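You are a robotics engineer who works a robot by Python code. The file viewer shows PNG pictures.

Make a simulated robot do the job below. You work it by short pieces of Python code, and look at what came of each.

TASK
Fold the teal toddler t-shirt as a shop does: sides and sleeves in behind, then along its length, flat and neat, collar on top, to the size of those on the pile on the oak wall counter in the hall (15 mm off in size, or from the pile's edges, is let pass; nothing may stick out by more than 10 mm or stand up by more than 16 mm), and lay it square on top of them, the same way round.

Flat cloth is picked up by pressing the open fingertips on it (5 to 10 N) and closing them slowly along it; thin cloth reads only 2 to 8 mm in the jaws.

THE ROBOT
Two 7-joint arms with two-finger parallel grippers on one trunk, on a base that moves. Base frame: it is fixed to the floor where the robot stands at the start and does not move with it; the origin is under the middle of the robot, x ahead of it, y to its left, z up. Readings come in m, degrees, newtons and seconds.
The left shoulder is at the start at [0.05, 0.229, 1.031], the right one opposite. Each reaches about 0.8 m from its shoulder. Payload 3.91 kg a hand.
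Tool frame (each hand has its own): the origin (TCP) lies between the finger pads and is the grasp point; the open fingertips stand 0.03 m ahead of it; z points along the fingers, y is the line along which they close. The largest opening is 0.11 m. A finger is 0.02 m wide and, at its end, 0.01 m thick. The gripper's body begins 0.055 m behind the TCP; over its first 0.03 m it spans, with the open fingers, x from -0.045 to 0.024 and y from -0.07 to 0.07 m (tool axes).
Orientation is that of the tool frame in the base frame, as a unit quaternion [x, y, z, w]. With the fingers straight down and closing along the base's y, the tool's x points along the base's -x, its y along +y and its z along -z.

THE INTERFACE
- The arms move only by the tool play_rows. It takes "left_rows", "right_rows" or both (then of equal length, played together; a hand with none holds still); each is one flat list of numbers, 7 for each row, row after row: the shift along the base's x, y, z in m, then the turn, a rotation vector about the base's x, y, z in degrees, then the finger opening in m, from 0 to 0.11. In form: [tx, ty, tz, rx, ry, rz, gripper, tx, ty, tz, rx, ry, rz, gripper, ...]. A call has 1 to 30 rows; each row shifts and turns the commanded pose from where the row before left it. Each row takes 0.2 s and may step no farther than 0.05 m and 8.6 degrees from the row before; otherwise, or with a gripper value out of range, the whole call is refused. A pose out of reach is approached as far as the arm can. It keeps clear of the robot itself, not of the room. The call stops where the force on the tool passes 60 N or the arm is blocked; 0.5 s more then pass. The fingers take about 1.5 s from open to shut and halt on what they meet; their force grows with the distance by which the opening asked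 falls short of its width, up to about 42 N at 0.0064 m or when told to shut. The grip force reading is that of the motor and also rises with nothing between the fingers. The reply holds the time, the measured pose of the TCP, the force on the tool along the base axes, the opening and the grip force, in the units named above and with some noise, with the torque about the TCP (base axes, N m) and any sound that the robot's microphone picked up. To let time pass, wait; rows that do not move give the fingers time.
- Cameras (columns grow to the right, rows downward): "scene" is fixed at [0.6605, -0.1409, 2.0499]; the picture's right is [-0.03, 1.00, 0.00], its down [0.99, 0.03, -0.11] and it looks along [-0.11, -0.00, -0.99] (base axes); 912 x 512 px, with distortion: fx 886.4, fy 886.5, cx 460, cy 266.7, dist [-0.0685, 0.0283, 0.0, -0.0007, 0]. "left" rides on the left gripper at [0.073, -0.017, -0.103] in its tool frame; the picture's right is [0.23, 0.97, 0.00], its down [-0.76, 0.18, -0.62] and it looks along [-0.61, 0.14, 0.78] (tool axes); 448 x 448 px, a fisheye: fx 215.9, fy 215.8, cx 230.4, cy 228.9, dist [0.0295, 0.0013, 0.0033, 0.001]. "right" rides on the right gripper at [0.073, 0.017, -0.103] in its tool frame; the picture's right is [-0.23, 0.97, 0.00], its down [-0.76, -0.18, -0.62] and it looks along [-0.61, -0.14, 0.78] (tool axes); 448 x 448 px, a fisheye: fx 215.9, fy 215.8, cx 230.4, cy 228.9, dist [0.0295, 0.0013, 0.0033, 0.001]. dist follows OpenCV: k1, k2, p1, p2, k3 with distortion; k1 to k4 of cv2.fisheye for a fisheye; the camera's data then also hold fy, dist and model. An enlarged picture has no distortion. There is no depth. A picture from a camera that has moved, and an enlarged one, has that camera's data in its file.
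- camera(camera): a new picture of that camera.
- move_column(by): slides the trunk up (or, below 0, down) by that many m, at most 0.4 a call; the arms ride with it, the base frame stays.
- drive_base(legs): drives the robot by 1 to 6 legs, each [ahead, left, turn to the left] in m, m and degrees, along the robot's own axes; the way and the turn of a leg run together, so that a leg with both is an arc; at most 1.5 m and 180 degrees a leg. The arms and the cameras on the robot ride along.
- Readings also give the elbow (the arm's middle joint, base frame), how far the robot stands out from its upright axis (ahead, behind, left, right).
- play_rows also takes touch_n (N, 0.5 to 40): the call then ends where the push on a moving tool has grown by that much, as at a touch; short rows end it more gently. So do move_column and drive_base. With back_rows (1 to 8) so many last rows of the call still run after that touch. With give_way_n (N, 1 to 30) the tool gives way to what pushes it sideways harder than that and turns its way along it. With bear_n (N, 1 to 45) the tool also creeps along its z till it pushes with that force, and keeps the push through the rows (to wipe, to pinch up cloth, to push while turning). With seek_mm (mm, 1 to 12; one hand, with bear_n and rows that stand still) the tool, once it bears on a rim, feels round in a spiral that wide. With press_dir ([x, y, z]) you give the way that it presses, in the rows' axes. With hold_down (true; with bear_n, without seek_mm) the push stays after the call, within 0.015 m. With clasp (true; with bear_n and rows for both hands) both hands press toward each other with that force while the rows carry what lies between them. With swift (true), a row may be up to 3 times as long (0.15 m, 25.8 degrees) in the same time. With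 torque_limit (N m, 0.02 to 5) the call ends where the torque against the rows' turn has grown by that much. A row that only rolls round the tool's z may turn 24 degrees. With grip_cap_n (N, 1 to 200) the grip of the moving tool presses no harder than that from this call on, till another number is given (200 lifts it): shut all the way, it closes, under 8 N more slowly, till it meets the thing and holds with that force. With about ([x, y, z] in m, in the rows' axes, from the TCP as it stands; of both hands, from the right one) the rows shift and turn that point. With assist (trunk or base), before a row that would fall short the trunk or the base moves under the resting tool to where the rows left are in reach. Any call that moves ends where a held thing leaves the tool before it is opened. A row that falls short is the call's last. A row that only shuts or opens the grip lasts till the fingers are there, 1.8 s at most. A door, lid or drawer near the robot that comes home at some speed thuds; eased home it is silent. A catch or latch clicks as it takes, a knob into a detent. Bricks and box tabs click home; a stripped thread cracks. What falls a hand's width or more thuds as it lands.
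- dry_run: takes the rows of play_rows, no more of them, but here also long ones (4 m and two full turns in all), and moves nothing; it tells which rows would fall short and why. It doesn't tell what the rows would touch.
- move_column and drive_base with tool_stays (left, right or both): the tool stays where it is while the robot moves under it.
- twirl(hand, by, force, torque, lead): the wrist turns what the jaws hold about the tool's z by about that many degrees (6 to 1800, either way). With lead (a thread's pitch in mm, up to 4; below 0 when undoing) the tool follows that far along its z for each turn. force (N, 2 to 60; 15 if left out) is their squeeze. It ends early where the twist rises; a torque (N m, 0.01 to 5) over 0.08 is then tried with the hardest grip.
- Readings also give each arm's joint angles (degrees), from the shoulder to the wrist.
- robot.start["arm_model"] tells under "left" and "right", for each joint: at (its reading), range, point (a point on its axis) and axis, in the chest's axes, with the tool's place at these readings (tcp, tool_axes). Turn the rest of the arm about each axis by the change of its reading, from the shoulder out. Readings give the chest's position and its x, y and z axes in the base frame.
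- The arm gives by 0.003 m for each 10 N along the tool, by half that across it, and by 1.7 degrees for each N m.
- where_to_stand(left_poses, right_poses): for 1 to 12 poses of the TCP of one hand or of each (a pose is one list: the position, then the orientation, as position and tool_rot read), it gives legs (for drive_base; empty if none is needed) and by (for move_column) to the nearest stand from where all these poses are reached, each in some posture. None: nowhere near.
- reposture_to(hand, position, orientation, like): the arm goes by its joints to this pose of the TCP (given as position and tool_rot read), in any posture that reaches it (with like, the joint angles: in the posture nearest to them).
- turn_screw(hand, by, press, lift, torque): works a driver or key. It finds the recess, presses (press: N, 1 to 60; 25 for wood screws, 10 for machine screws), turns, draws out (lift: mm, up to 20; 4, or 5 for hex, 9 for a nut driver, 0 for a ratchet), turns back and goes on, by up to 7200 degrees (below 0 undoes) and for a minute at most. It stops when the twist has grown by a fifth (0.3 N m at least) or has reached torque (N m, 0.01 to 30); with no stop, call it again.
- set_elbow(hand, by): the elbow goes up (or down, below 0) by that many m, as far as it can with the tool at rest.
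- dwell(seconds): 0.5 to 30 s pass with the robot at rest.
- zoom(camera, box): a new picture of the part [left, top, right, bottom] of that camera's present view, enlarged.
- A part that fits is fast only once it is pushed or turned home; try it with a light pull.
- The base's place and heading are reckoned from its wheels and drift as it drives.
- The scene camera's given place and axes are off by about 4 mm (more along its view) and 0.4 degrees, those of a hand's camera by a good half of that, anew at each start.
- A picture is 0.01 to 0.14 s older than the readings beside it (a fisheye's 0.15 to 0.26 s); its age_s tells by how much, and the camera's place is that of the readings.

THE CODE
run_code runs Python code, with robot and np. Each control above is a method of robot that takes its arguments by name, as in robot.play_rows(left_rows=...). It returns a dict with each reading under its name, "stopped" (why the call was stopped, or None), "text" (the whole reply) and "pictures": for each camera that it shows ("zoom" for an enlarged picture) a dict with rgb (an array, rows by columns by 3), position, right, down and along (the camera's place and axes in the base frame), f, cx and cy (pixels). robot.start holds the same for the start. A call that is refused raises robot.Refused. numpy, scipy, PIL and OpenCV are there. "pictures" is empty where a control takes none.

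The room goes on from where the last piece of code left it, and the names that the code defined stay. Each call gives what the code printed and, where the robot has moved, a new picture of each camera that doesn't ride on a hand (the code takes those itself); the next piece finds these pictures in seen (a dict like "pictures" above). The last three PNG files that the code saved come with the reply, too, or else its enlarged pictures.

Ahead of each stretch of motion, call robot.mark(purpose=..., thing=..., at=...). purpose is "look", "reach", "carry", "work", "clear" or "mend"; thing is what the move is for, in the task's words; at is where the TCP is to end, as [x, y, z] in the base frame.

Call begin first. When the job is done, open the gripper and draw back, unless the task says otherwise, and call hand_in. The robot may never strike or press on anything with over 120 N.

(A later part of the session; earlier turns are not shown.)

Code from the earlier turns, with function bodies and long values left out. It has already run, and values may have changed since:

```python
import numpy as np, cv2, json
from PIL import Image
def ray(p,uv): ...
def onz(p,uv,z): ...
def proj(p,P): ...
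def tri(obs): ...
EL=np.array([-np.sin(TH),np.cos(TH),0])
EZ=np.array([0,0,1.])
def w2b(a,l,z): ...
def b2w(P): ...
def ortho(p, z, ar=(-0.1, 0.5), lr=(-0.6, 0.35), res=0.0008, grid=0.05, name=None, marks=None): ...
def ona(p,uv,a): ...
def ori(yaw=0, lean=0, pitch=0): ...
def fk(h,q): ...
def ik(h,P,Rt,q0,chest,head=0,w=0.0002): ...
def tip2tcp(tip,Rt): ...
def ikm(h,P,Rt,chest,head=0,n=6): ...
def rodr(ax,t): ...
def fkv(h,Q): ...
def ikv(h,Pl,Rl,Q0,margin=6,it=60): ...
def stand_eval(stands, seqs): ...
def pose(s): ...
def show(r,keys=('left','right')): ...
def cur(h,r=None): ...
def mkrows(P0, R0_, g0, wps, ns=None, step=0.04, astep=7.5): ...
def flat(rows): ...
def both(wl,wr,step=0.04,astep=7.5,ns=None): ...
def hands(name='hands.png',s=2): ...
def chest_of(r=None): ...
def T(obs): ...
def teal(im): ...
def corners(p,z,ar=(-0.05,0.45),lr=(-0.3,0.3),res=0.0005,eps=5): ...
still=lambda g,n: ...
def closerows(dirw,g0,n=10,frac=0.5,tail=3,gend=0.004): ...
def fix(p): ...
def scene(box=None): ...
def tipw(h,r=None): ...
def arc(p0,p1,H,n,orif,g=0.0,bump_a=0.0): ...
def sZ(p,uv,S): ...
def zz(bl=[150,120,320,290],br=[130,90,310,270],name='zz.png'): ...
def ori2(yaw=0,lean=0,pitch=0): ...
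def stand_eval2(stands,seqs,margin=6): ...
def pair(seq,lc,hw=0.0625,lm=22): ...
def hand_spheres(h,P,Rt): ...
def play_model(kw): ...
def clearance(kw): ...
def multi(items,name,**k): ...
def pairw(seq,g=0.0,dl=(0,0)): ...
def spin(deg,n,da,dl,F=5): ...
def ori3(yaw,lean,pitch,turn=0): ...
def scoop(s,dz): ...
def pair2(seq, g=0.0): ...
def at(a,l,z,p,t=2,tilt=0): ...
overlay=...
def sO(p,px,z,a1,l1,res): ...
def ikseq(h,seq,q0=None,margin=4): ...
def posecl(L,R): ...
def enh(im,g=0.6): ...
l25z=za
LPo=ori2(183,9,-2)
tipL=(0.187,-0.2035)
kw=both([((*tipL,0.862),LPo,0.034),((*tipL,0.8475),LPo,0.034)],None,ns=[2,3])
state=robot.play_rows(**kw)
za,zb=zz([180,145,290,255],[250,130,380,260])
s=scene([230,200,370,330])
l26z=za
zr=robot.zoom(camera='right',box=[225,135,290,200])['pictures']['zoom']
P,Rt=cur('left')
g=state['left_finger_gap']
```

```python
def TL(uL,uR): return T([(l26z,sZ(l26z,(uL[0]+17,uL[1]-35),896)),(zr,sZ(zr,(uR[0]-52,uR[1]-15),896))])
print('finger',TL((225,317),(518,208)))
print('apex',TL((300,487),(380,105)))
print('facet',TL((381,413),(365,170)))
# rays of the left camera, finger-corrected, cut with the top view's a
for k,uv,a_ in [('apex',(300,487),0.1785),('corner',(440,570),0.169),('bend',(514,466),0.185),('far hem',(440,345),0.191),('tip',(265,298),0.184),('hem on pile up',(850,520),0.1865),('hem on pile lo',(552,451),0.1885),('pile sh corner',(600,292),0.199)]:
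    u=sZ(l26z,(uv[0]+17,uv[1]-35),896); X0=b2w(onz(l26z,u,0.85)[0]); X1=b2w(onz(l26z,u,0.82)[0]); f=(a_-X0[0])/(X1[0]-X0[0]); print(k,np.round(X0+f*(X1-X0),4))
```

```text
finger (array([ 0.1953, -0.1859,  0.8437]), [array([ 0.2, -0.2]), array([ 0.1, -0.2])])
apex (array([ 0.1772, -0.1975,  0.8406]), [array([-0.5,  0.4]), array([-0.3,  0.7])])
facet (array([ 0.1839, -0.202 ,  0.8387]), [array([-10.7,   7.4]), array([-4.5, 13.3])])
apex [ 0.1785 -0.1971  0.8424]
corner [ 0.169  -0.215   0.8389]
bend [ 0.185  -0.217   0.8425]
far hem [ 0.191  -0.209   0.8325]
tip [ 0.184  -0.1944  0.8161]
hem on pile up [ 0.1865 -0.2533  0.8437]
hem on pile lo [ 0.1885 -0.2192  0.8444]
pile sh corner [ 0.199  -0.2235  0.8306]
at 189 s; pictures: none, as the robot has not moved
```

```python
LPo=ori2(183,24,-2); tipL=(0.180,-0.2042,0.8358)
kw=both([((0.182,-0.2035,0.843),ori2(183,19,-2),0.038),(tipL,LPo,0.038)],None,ns=[2,3]); print(robot.dry_run(**kw)['text'])
state=robot.play_rows(**kw); show(state)
za,zb=zz([180,145,290,255],[225,135,290,200]); l27z,r27z=za,zb
```

```text
every row is in reach
t 190.4 stopped None base [0.1744, -0.0124, -23.7] chest [0.1749, -0.0115, 1.1809]
  left tip [ 0.1797 -0.2037  0.8357] F [-0.7, 0.8, 0.5] gap 0.0384 gf 0.0 q [60.2, -7.2, -67.0, 55.2, -113.5, 73.9, 56.8] rv [  -3.9  -36.9 -172.8]
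  right tip [ 0.1499 -0.3077  0.9112] F [0.0, 0.8, 0.3] gap 0.0038 gf 7.6 q [55.6, 71.7, -69.6, 96.1, -56.2, 54.8, -164.1] rv [ 47.2  -7.1 -10.8]
at 190 s; pictures: scene, zz.png
```

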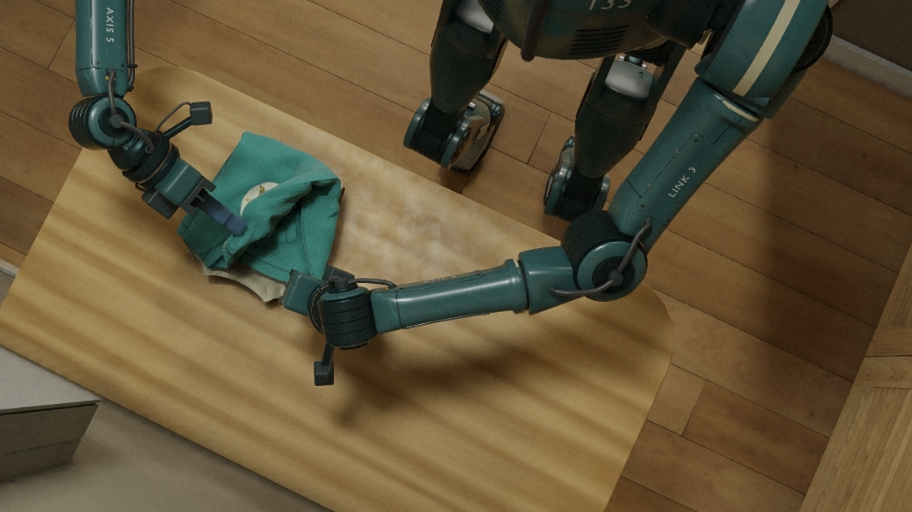

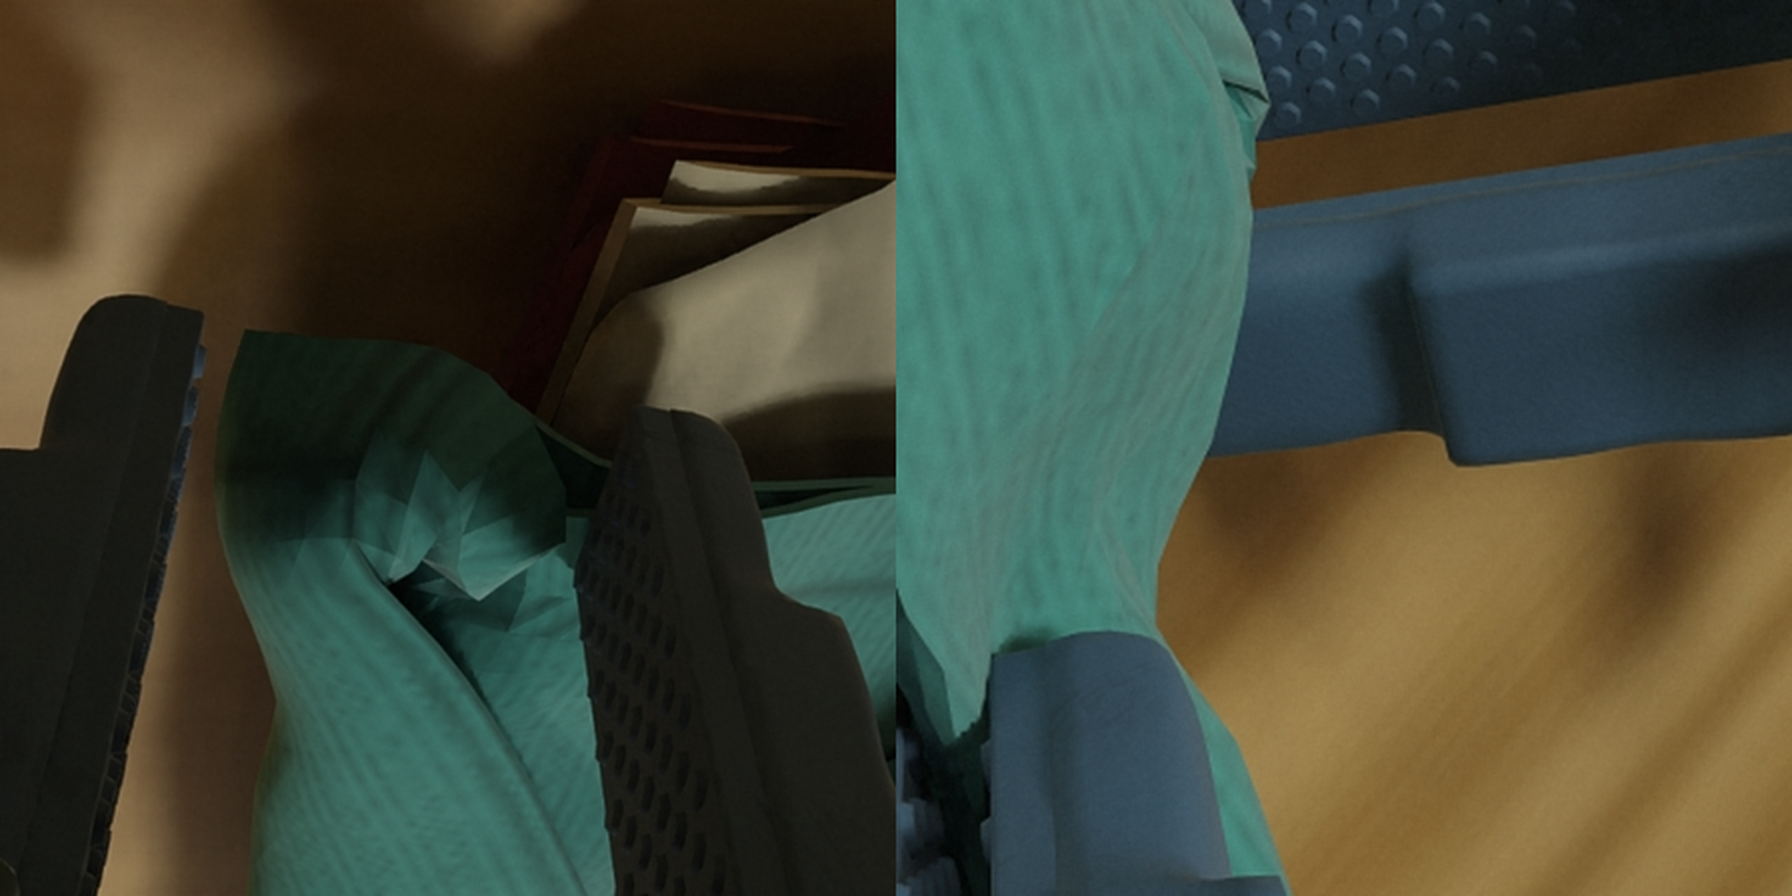

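```python
d3=np.cos(np.radians(24))*EL-np.sin(np.radians(24))*EZ
rows=[]; gs=[0.031,0.024,0.017,0.0]; g=0.038
for i,g1 in enumerate(gs):
    s_=0.15*(g-max(g1,0.005)); g=g1
    v=d3*s_+(np.array([0,0,0.001]) if i==0 else 0); rows.append(list(v)+[0,0,0,g1])
rows+=[[0,0,0,0,0,0,0]]*3
state=robot.play_rows(left_rows=flat(rows)); show(state)
t=tipw('left')
kw=both([((t[0]+0.001,t[1]-0.002,0.848),ori2(183,20,-2),0.0),((t[0]+0.002,t[1]-0.014,0.862),ori2(180,18,-2),0.0)],None,ns=[2,2])
state=robot.play_rows(**kw); show(state)
za,zb=zz([180,145,290,255],[215,135,300,220])
```

```text
t 192.0 stopped None base [0.1744, -0.0124, -23.7] chest [0.1749, -0.0116, 1.1809]
  left tip [ 0.1795 -0.1992  0.8348] F [-0.8, -0.3, -0.5] gap 0.0026 gf 42.1 q [59.9, -6.2, -67.0, 56.3, -113.4, 74.0, 56.8] rv [  -4.   -36.9 -172.8]
  right tip [ 0.1499 -0.3078  0.9111] F [0.1, 0.7, 0.3] gap 0.0038 gf 8.0 q [55.6, 71.7, -69.6, 96.1, -56.2, 54.8, -164.0] rv [ 47.2  -7.1 -10.8]
t 193.2 stopped None base [0.1744, -0.0124, -23.7] chest [0.1748, -0.0117, 1.1809]
  left tip [ 0.1817 -0.2125  0.8622] F [-1.1, 0.6, -0.3] gap 0.0026 gf 42.1 q [65.8, -12.3, -68.7, 50.1, -113.6, 79.5, 56.6] rv [  -2.8  -27.7 -177.2]
  right tip [ 0.1498 -0.3079  0.9111] F [-0.1, 0.8, 0.2] gap 0.0038 gf 7.7 q [55.6, 71.7, -69.6, 96.1, -56.2, 54.8, -164.0] rv [ 47.2  -7.1 -10.8]
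at 193 s; pictures: scene, zz.png
```

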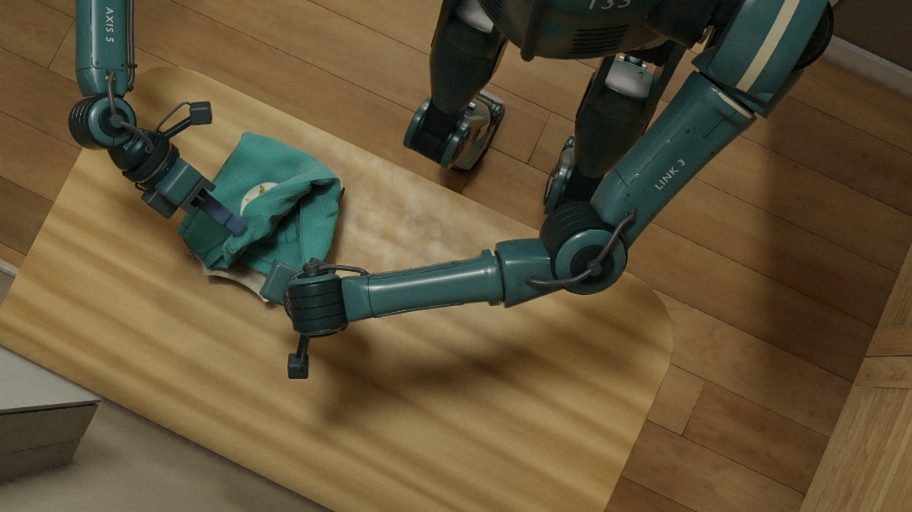

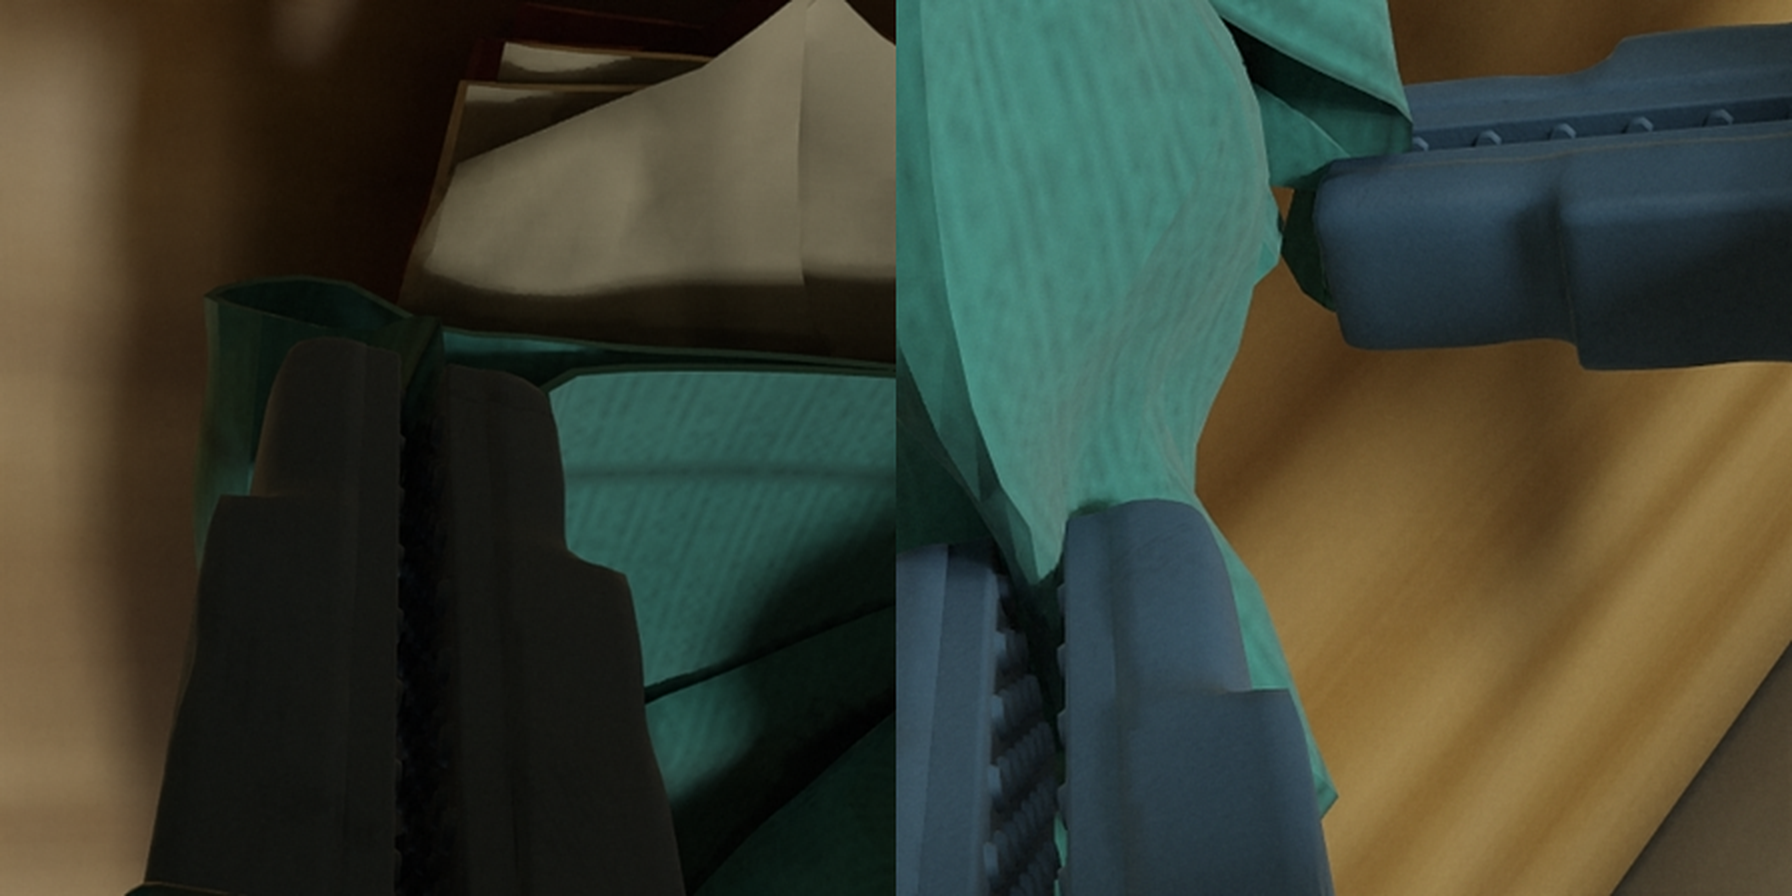

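```python
wl=[((0.185,-0.232,0.866),ori2(175,22,-2),0.0),((0.188,-0.252,0.862),ori2(168,26,-2),0.0)]
kw=both(wl,None,ns=[3,3]); print(robot.dry_run(**kw)['text']); 
Rnow=(tuple(tipw('right')),cur('right')[1]); print(posecl(wl[-1][:2],Rnow))
robot.mark(purpose='mend',thing='teal t-shirt: fold the left hem flap back in',at=list(tip2tcp(w2b(*wl[-1][0]),wl[-1][1])))
state=robot.play_rows(**kw); show(state)
za,zb=zz([150,145,310,305],[195,105,305,215])
s=scene([190,135,370,315]); overlay(s,0.848,'ov.png');
```

```text
every row is in reach
(0.051, 0.908, 0.918)
t 194.9 stopped None base [0.1744, -0.0124, -23.7] chest [0.1749, -0.0116, 1.1809]
  left tip [ 0.188  -0.2529  0.8621] F [-0.8, 0.3, -0.3] gap 0.0026 gf 41.7 q [65.2, -16.3, -66.5, 42.3, -110.2, 71.4, 38.9] rv [ -1.   38.8 164.3]
  right tip [ 0.1499 -0.3078  0.9111] F [0.0, 0.7, 0.3] gap 0.0038 gf 8.4 q [55.6, 71.7, -69.6, 96.1, -56.2, 54.8, -164.0] rv [ 47.2  -7.1 -10.8]
at 195 s; pictures: scene, zz.png, ov.png
```

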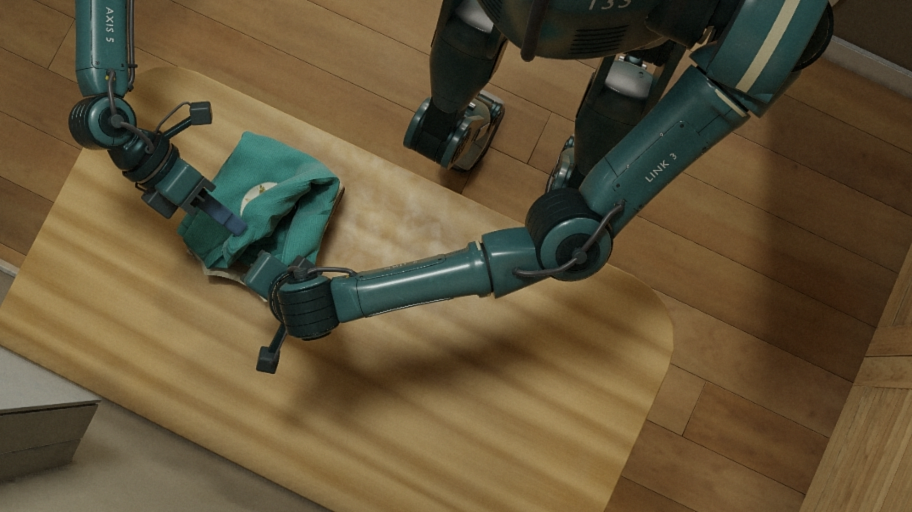

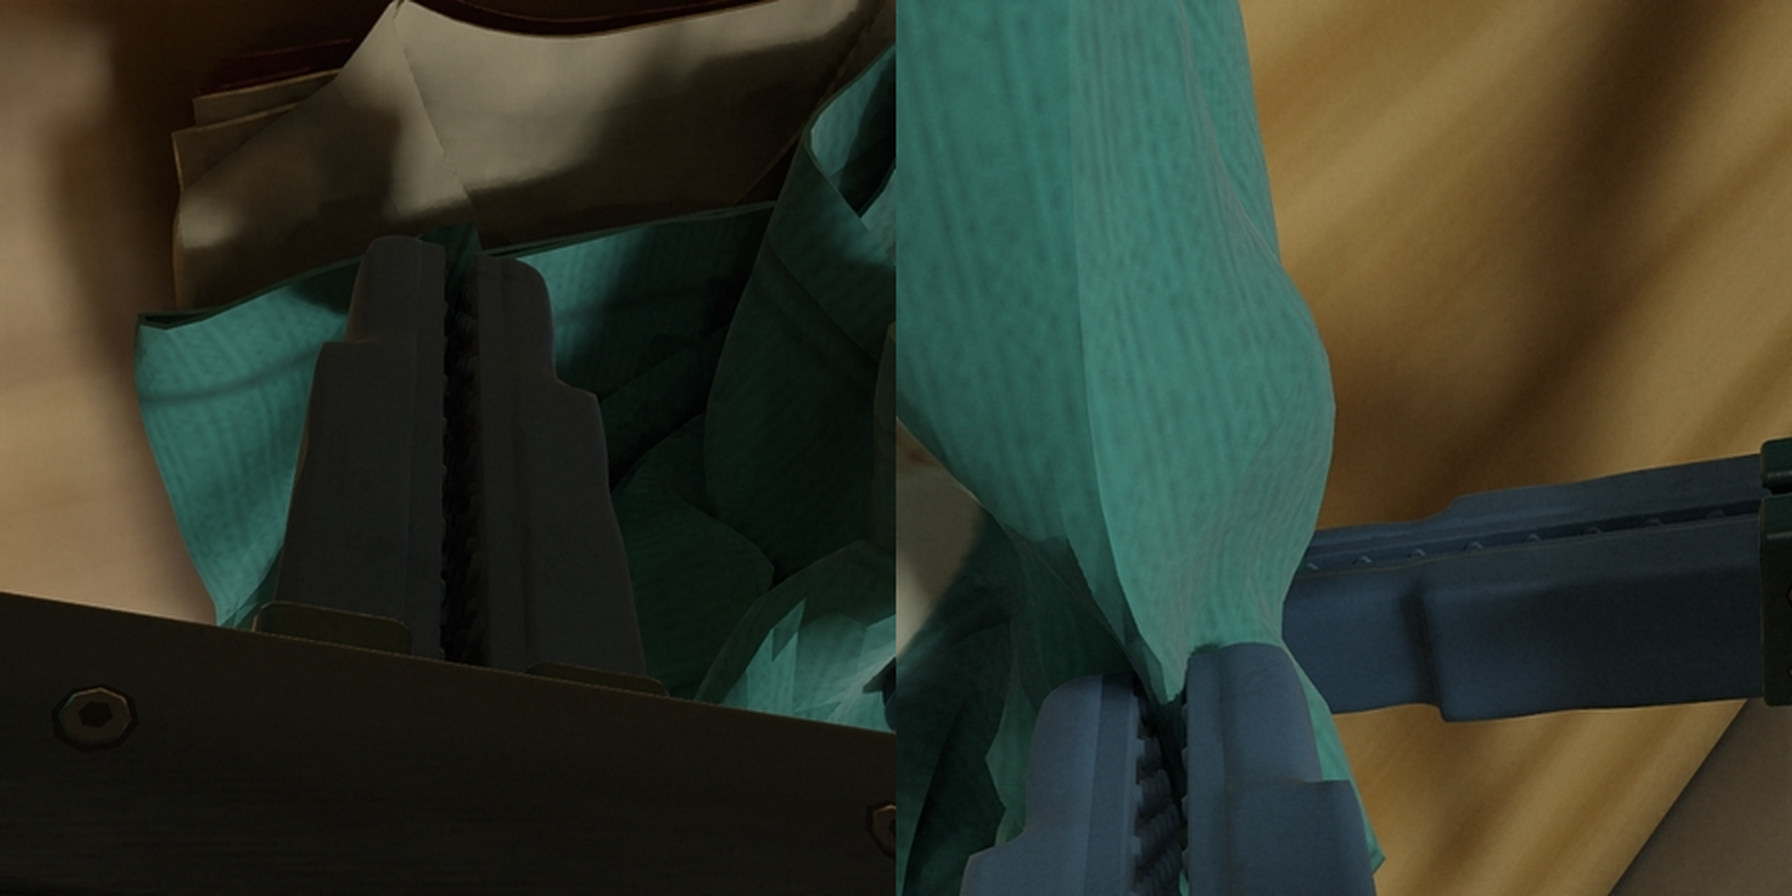

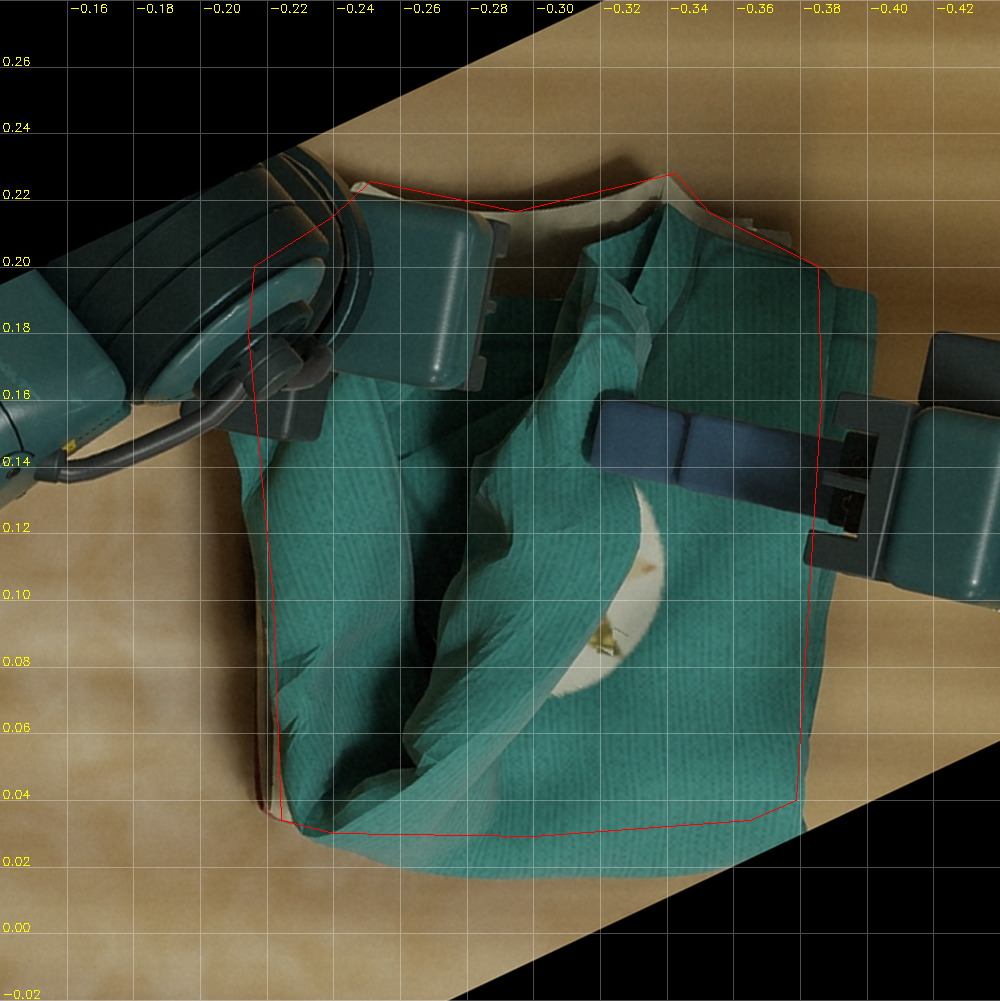

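```python
s=scene([245,170,360,300]); ortho(s,0.85,(0.02,0.19),(-0.33,-0.18),0.00016,0.01,'o_s.png')
im=np.array(Image.open('o_s.png')); Image.fromarray(enh(im,0.7)).save('o_s.png')
l,r=hands()
```

```text
at 195 s; pictures: o_s.png, hands.png
```

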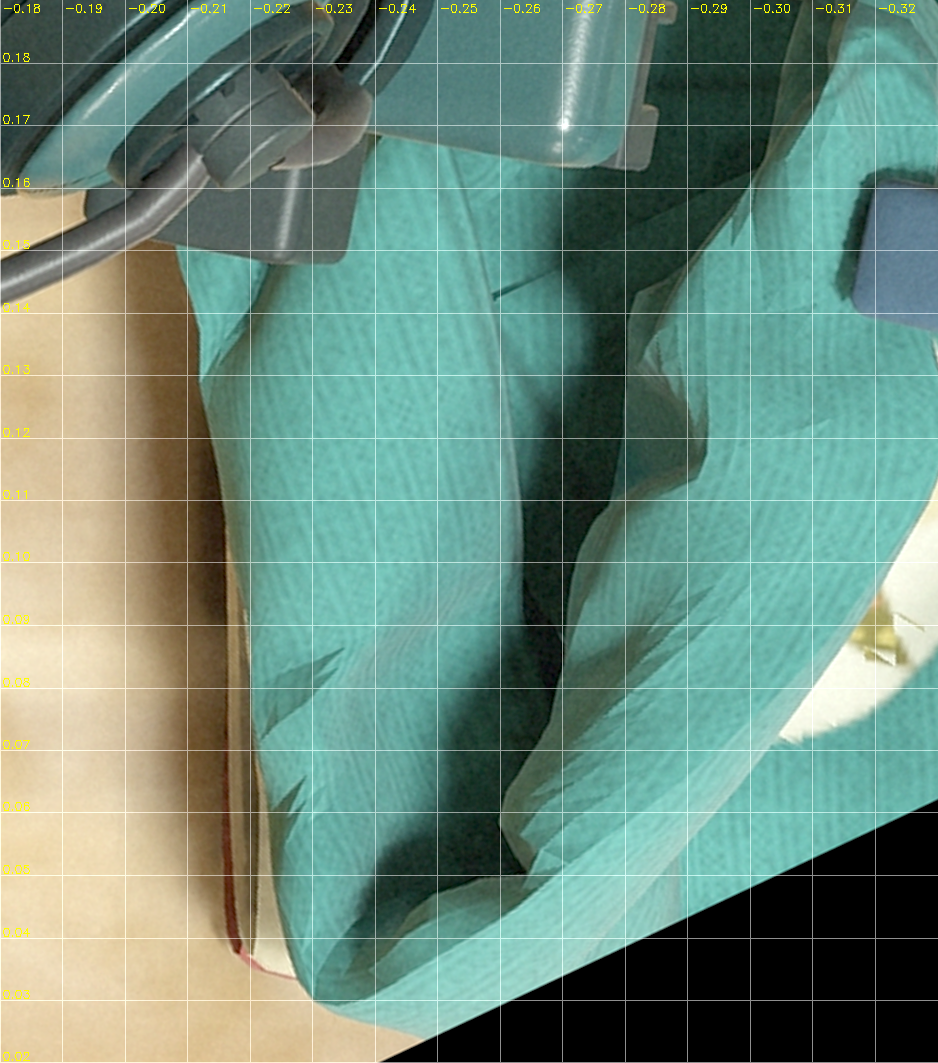

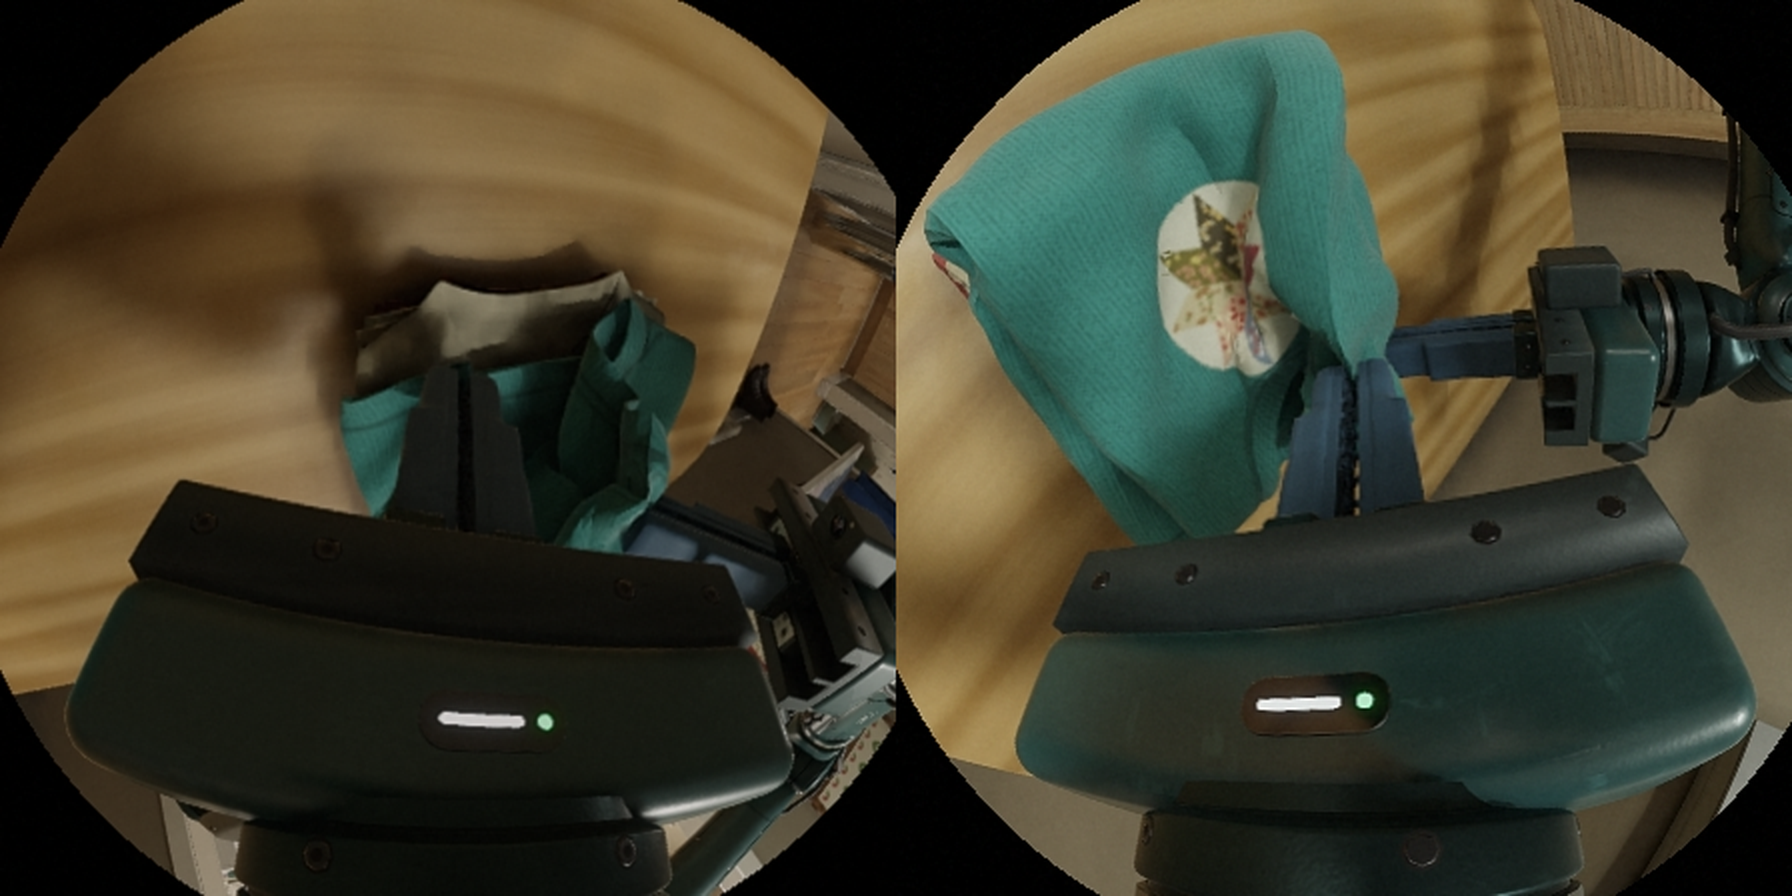

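```python
wl=[((0.190,-0.268,0.858),ori2(166,22,-2),0.0),((0.191,-0.276,0.850),ori2(166,18,-2),0.0)]
kw=both(wl,None,ns=[3,3]); d=robot.dry_run(**kw)['text']; print(d); print(posecl(wl[-1][:2],Rnow))
if d.startswith('every'):
    state=robot.play_rows(**kw); show(state)
    za,zb=zz([140,145,300,305],[195,105,305,215])
    s=scene([190,135,370,315]); overlay(s,0.848,'ov.png');
```

```text
left hand would fall short: row 4, 5, 6 (row 4: joint 2 at its end (1 is at the shoulder); short by 0.005 m and 1.0 degrees; no clear posture reaches the last pose from here; it does with the base 0.1 m ahead and 0.0 to the left; it does with the tool turned by [-18.0, -23.0, 9.0] degrees about the base axes; with assist the robot looks for a place from which the rows are in reach)
(0.016, 0.908, 0.918)
at 195 s; pictures: scene
```

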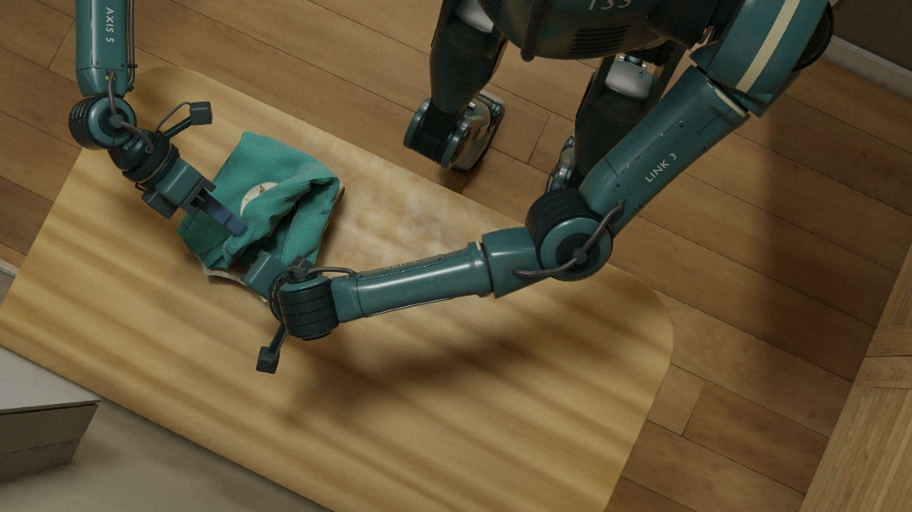

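```python
for le,pi in [(22,4),(24,2),(26,2),(28,0)]:
    wl=[((0.190,-0.268,0.858),ori2(166,(26+le)/2,pi/2),0.0),((0.191,-0.276,0.851),ori2(166,le,pi),0.0)]
    kw=both(wl,None,ns=[3,3]); d=robot.dry_run(**kw)['text']; c=posecl(wl[-1][:2],Rnow); print(le,pi,d[:70],c)
    if d.startswith('every') and c[0]>0.012:
        state=robot.play_rows(**kw); show(state)
        za,zb=zz([140,145,300,305],[195,105,305,215])
        s=scene([190,135,370,315]); overlay(s,0.848,'ov.png'); break
```

```text
22 4 every row is in reach (0.015, 0.904, 0.918)
t 196.5 stopped None base [0.1744, -0.0124, -23.7] chest [0.1748, -0.0112, 1.1809]
  left tip [ 0.1909 -0.2755  0.8528] F [-0.4, 1.7, 3.2] gap 0.0026 gf 41.8 q [66.9, -22.6, -71.1, 36.0, -115.1, 67.9, 38.6] rv [ -9.9  30.6 162.2]
  right tip [ 0.1497 -0.3076  0.9113] F [0.1, 0.7, 0.3] gap 0.0038 gf 7.4 q [55.6, 71.7, -69.6, 96.1, -56.2, 54.8, -164.1] rv [ 47.2  -7.1 -10.8]
at 197 s; pictures: scene, zz.png, ov.png
```

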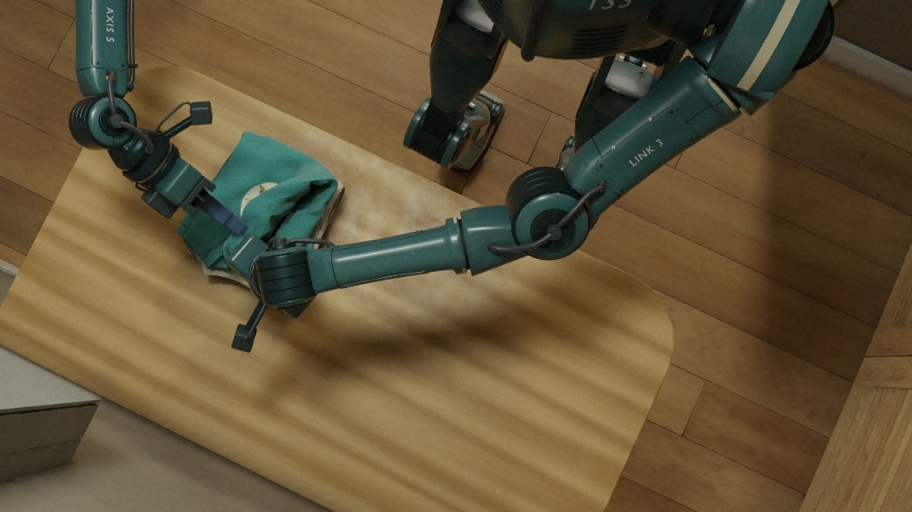

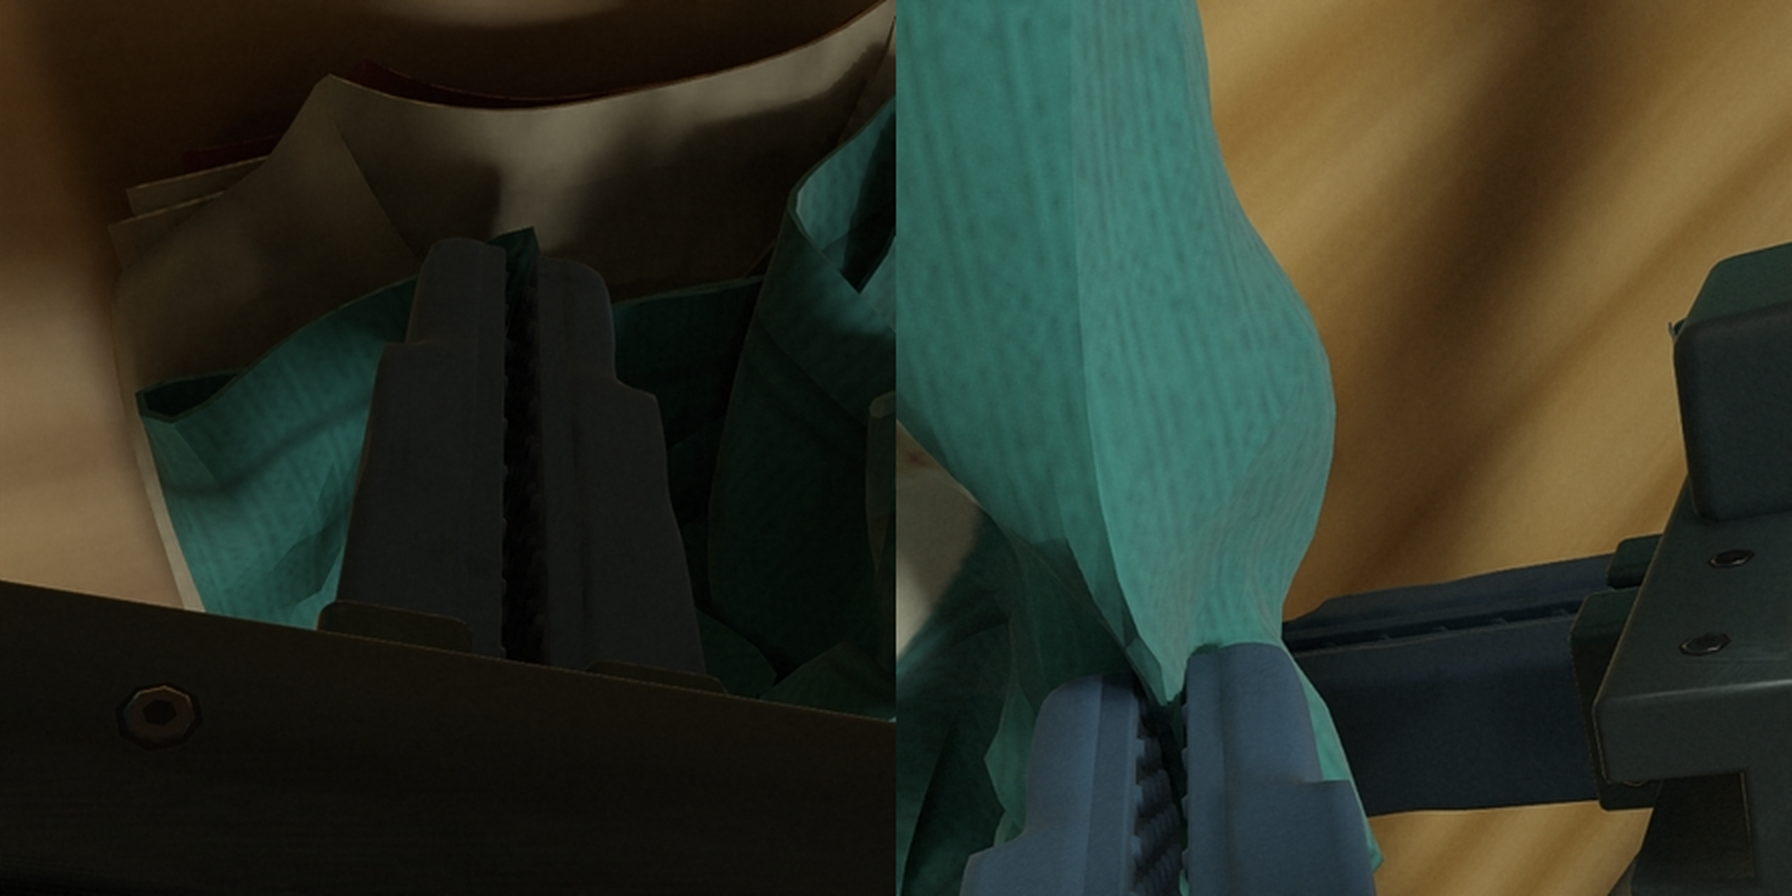

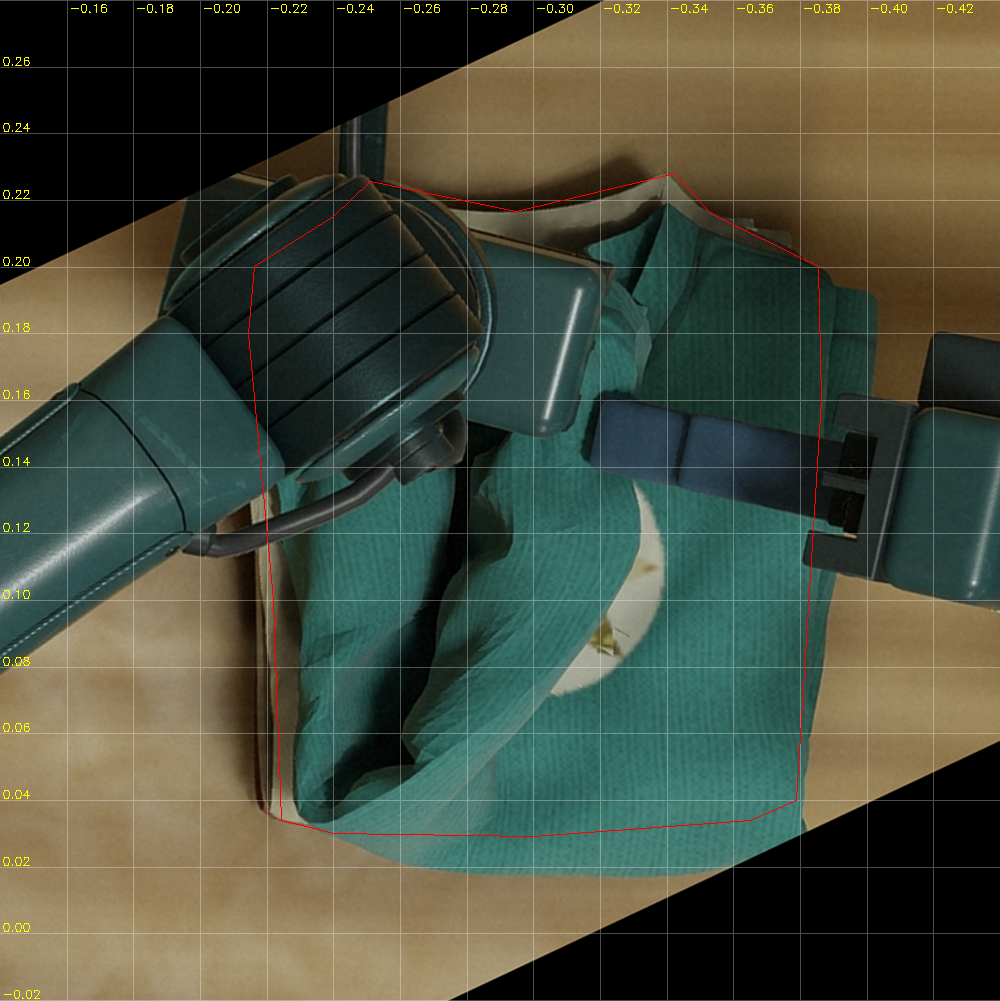

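```python
R_=ori2(166,23,4)
wl=[((0.191,-0.2765,0.8555),R_,0.0),((0.191,-0.278,0.858),ori2(166,24,4),0.016),((0.191,-0.278,0.858),ori2(166,24,4),0.016),((0.193,-0.272,0.876),ori2(168,24,3),0.02),((0.20,-0.235,0.895),ori2(175,22,2),0.03)]
kw=both(wl,None,ns=[1,1,1,2,3]); d=robot.dry_run(**kw)['text']; print(d,[posecl(w[:2],Rnow)[0] for w in wl])
if d.startswith('every'):
    robot.mark(purpose='clear',thing='teal t-shirt: left hem flap',at=list(tip2tcp(w2b(*wl[-1][0]),wl[-1][1])))
    state=robot.play_rows(**kw); show(state)
    za,zb=zz([175,135,315,275],[195,105,305,215])
    s=scene([190,135,370,315]); overlay(s,0.848,'ov.png')
```

```text
every row is in reach [0.019, 0.021, 0.021, 0.034, 0.066]
t 199.3 stopped None base [0.1744, -0.0124, -23.7] chest [0.1748, -0.0116, 1.181]
  left tip [ 0.2001 -0.2352  0.893 ] F [-0.9, 0.3, -0.2] gap 0.0298 gf 0.0 q [68.2, -14.6, -65.9, 47.4, -114.4, 76.7, 49.4] rv [ -3.9  33.1 171.5]
  right tip [ 0.1498 -0.3079  0.9111] F [0.0, 0.7, 0.3] gap 0.0038 gf 7.6 q [55.6, 71.7, -69.6, 96.1, -56.1, 54.8, -164.1] rv [ 47.2  -7.1 -10.8]
at 199 s; pictures: scene, zz.png, ov.png
```

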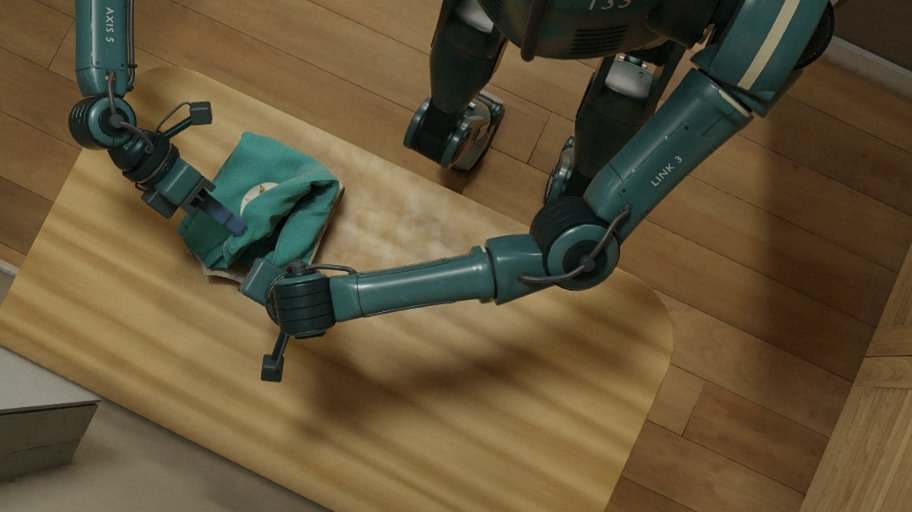

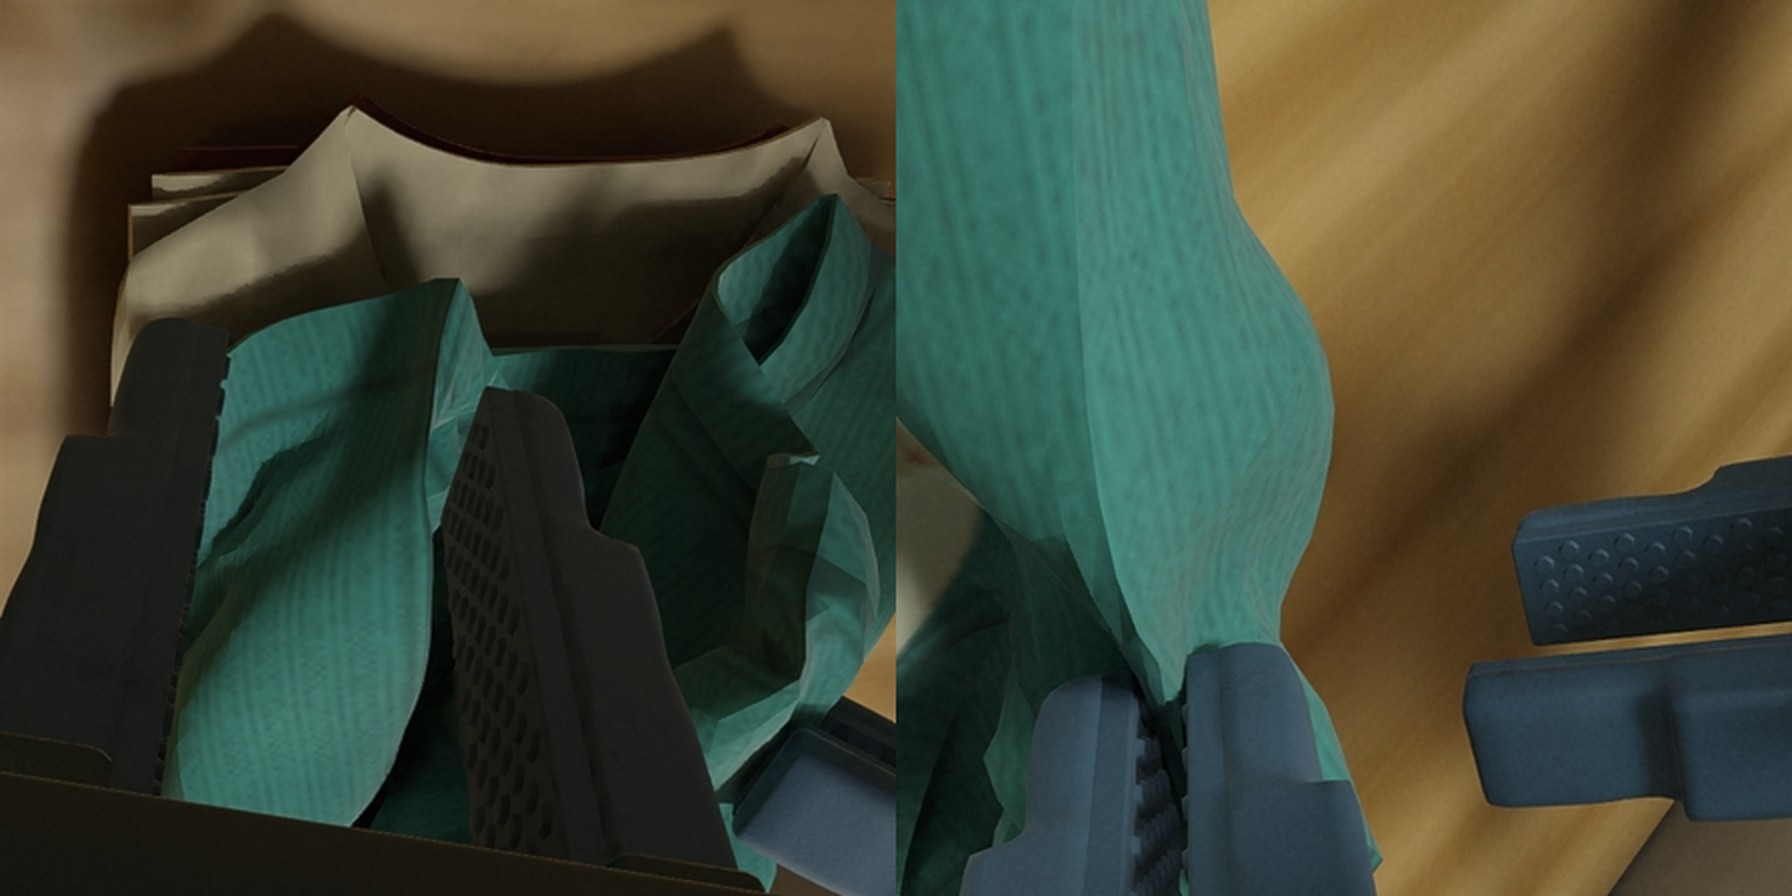

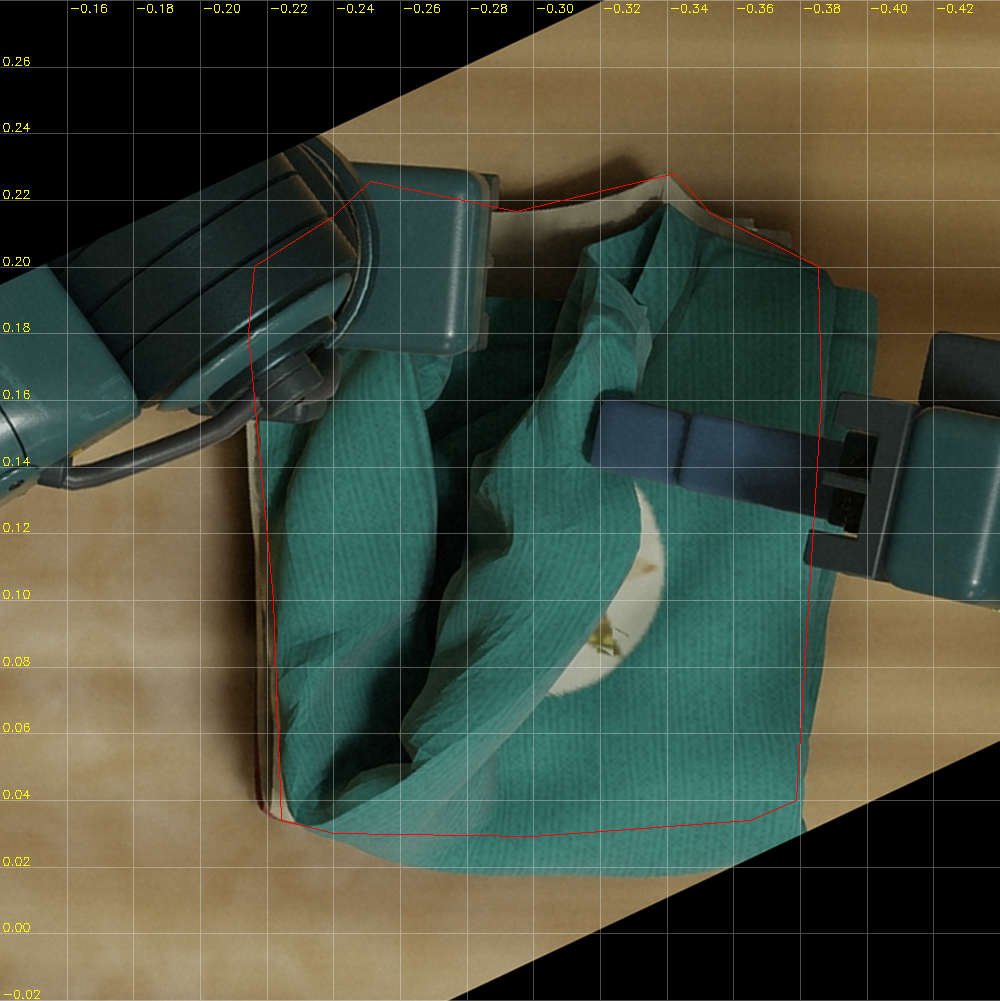

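```python
l28z=za
zc=robot.zoom(camera='left',box=[205,165,285,245])['pictures']['zoom']
s=scene([245,170,360,300]); ortho(s,0.85,(0.04,0.20),(-0.33,-0.19),0.00018,0.01,'o_s.png')
im=np.array(Image.open('o_s.png')); Image.fromarray(enh(im,0.7)).save('o_s.png')
Image.fromarray(enh(zc['rgb'],0.7)).resize((1000,1000),Image.LANCZOS).save('zl.png')
print(b2w(zc['position']))
```

```text
[ 0.2711 -0.1753  1.0149]
at 199 s; pictures: o_s.png, zl.png
```

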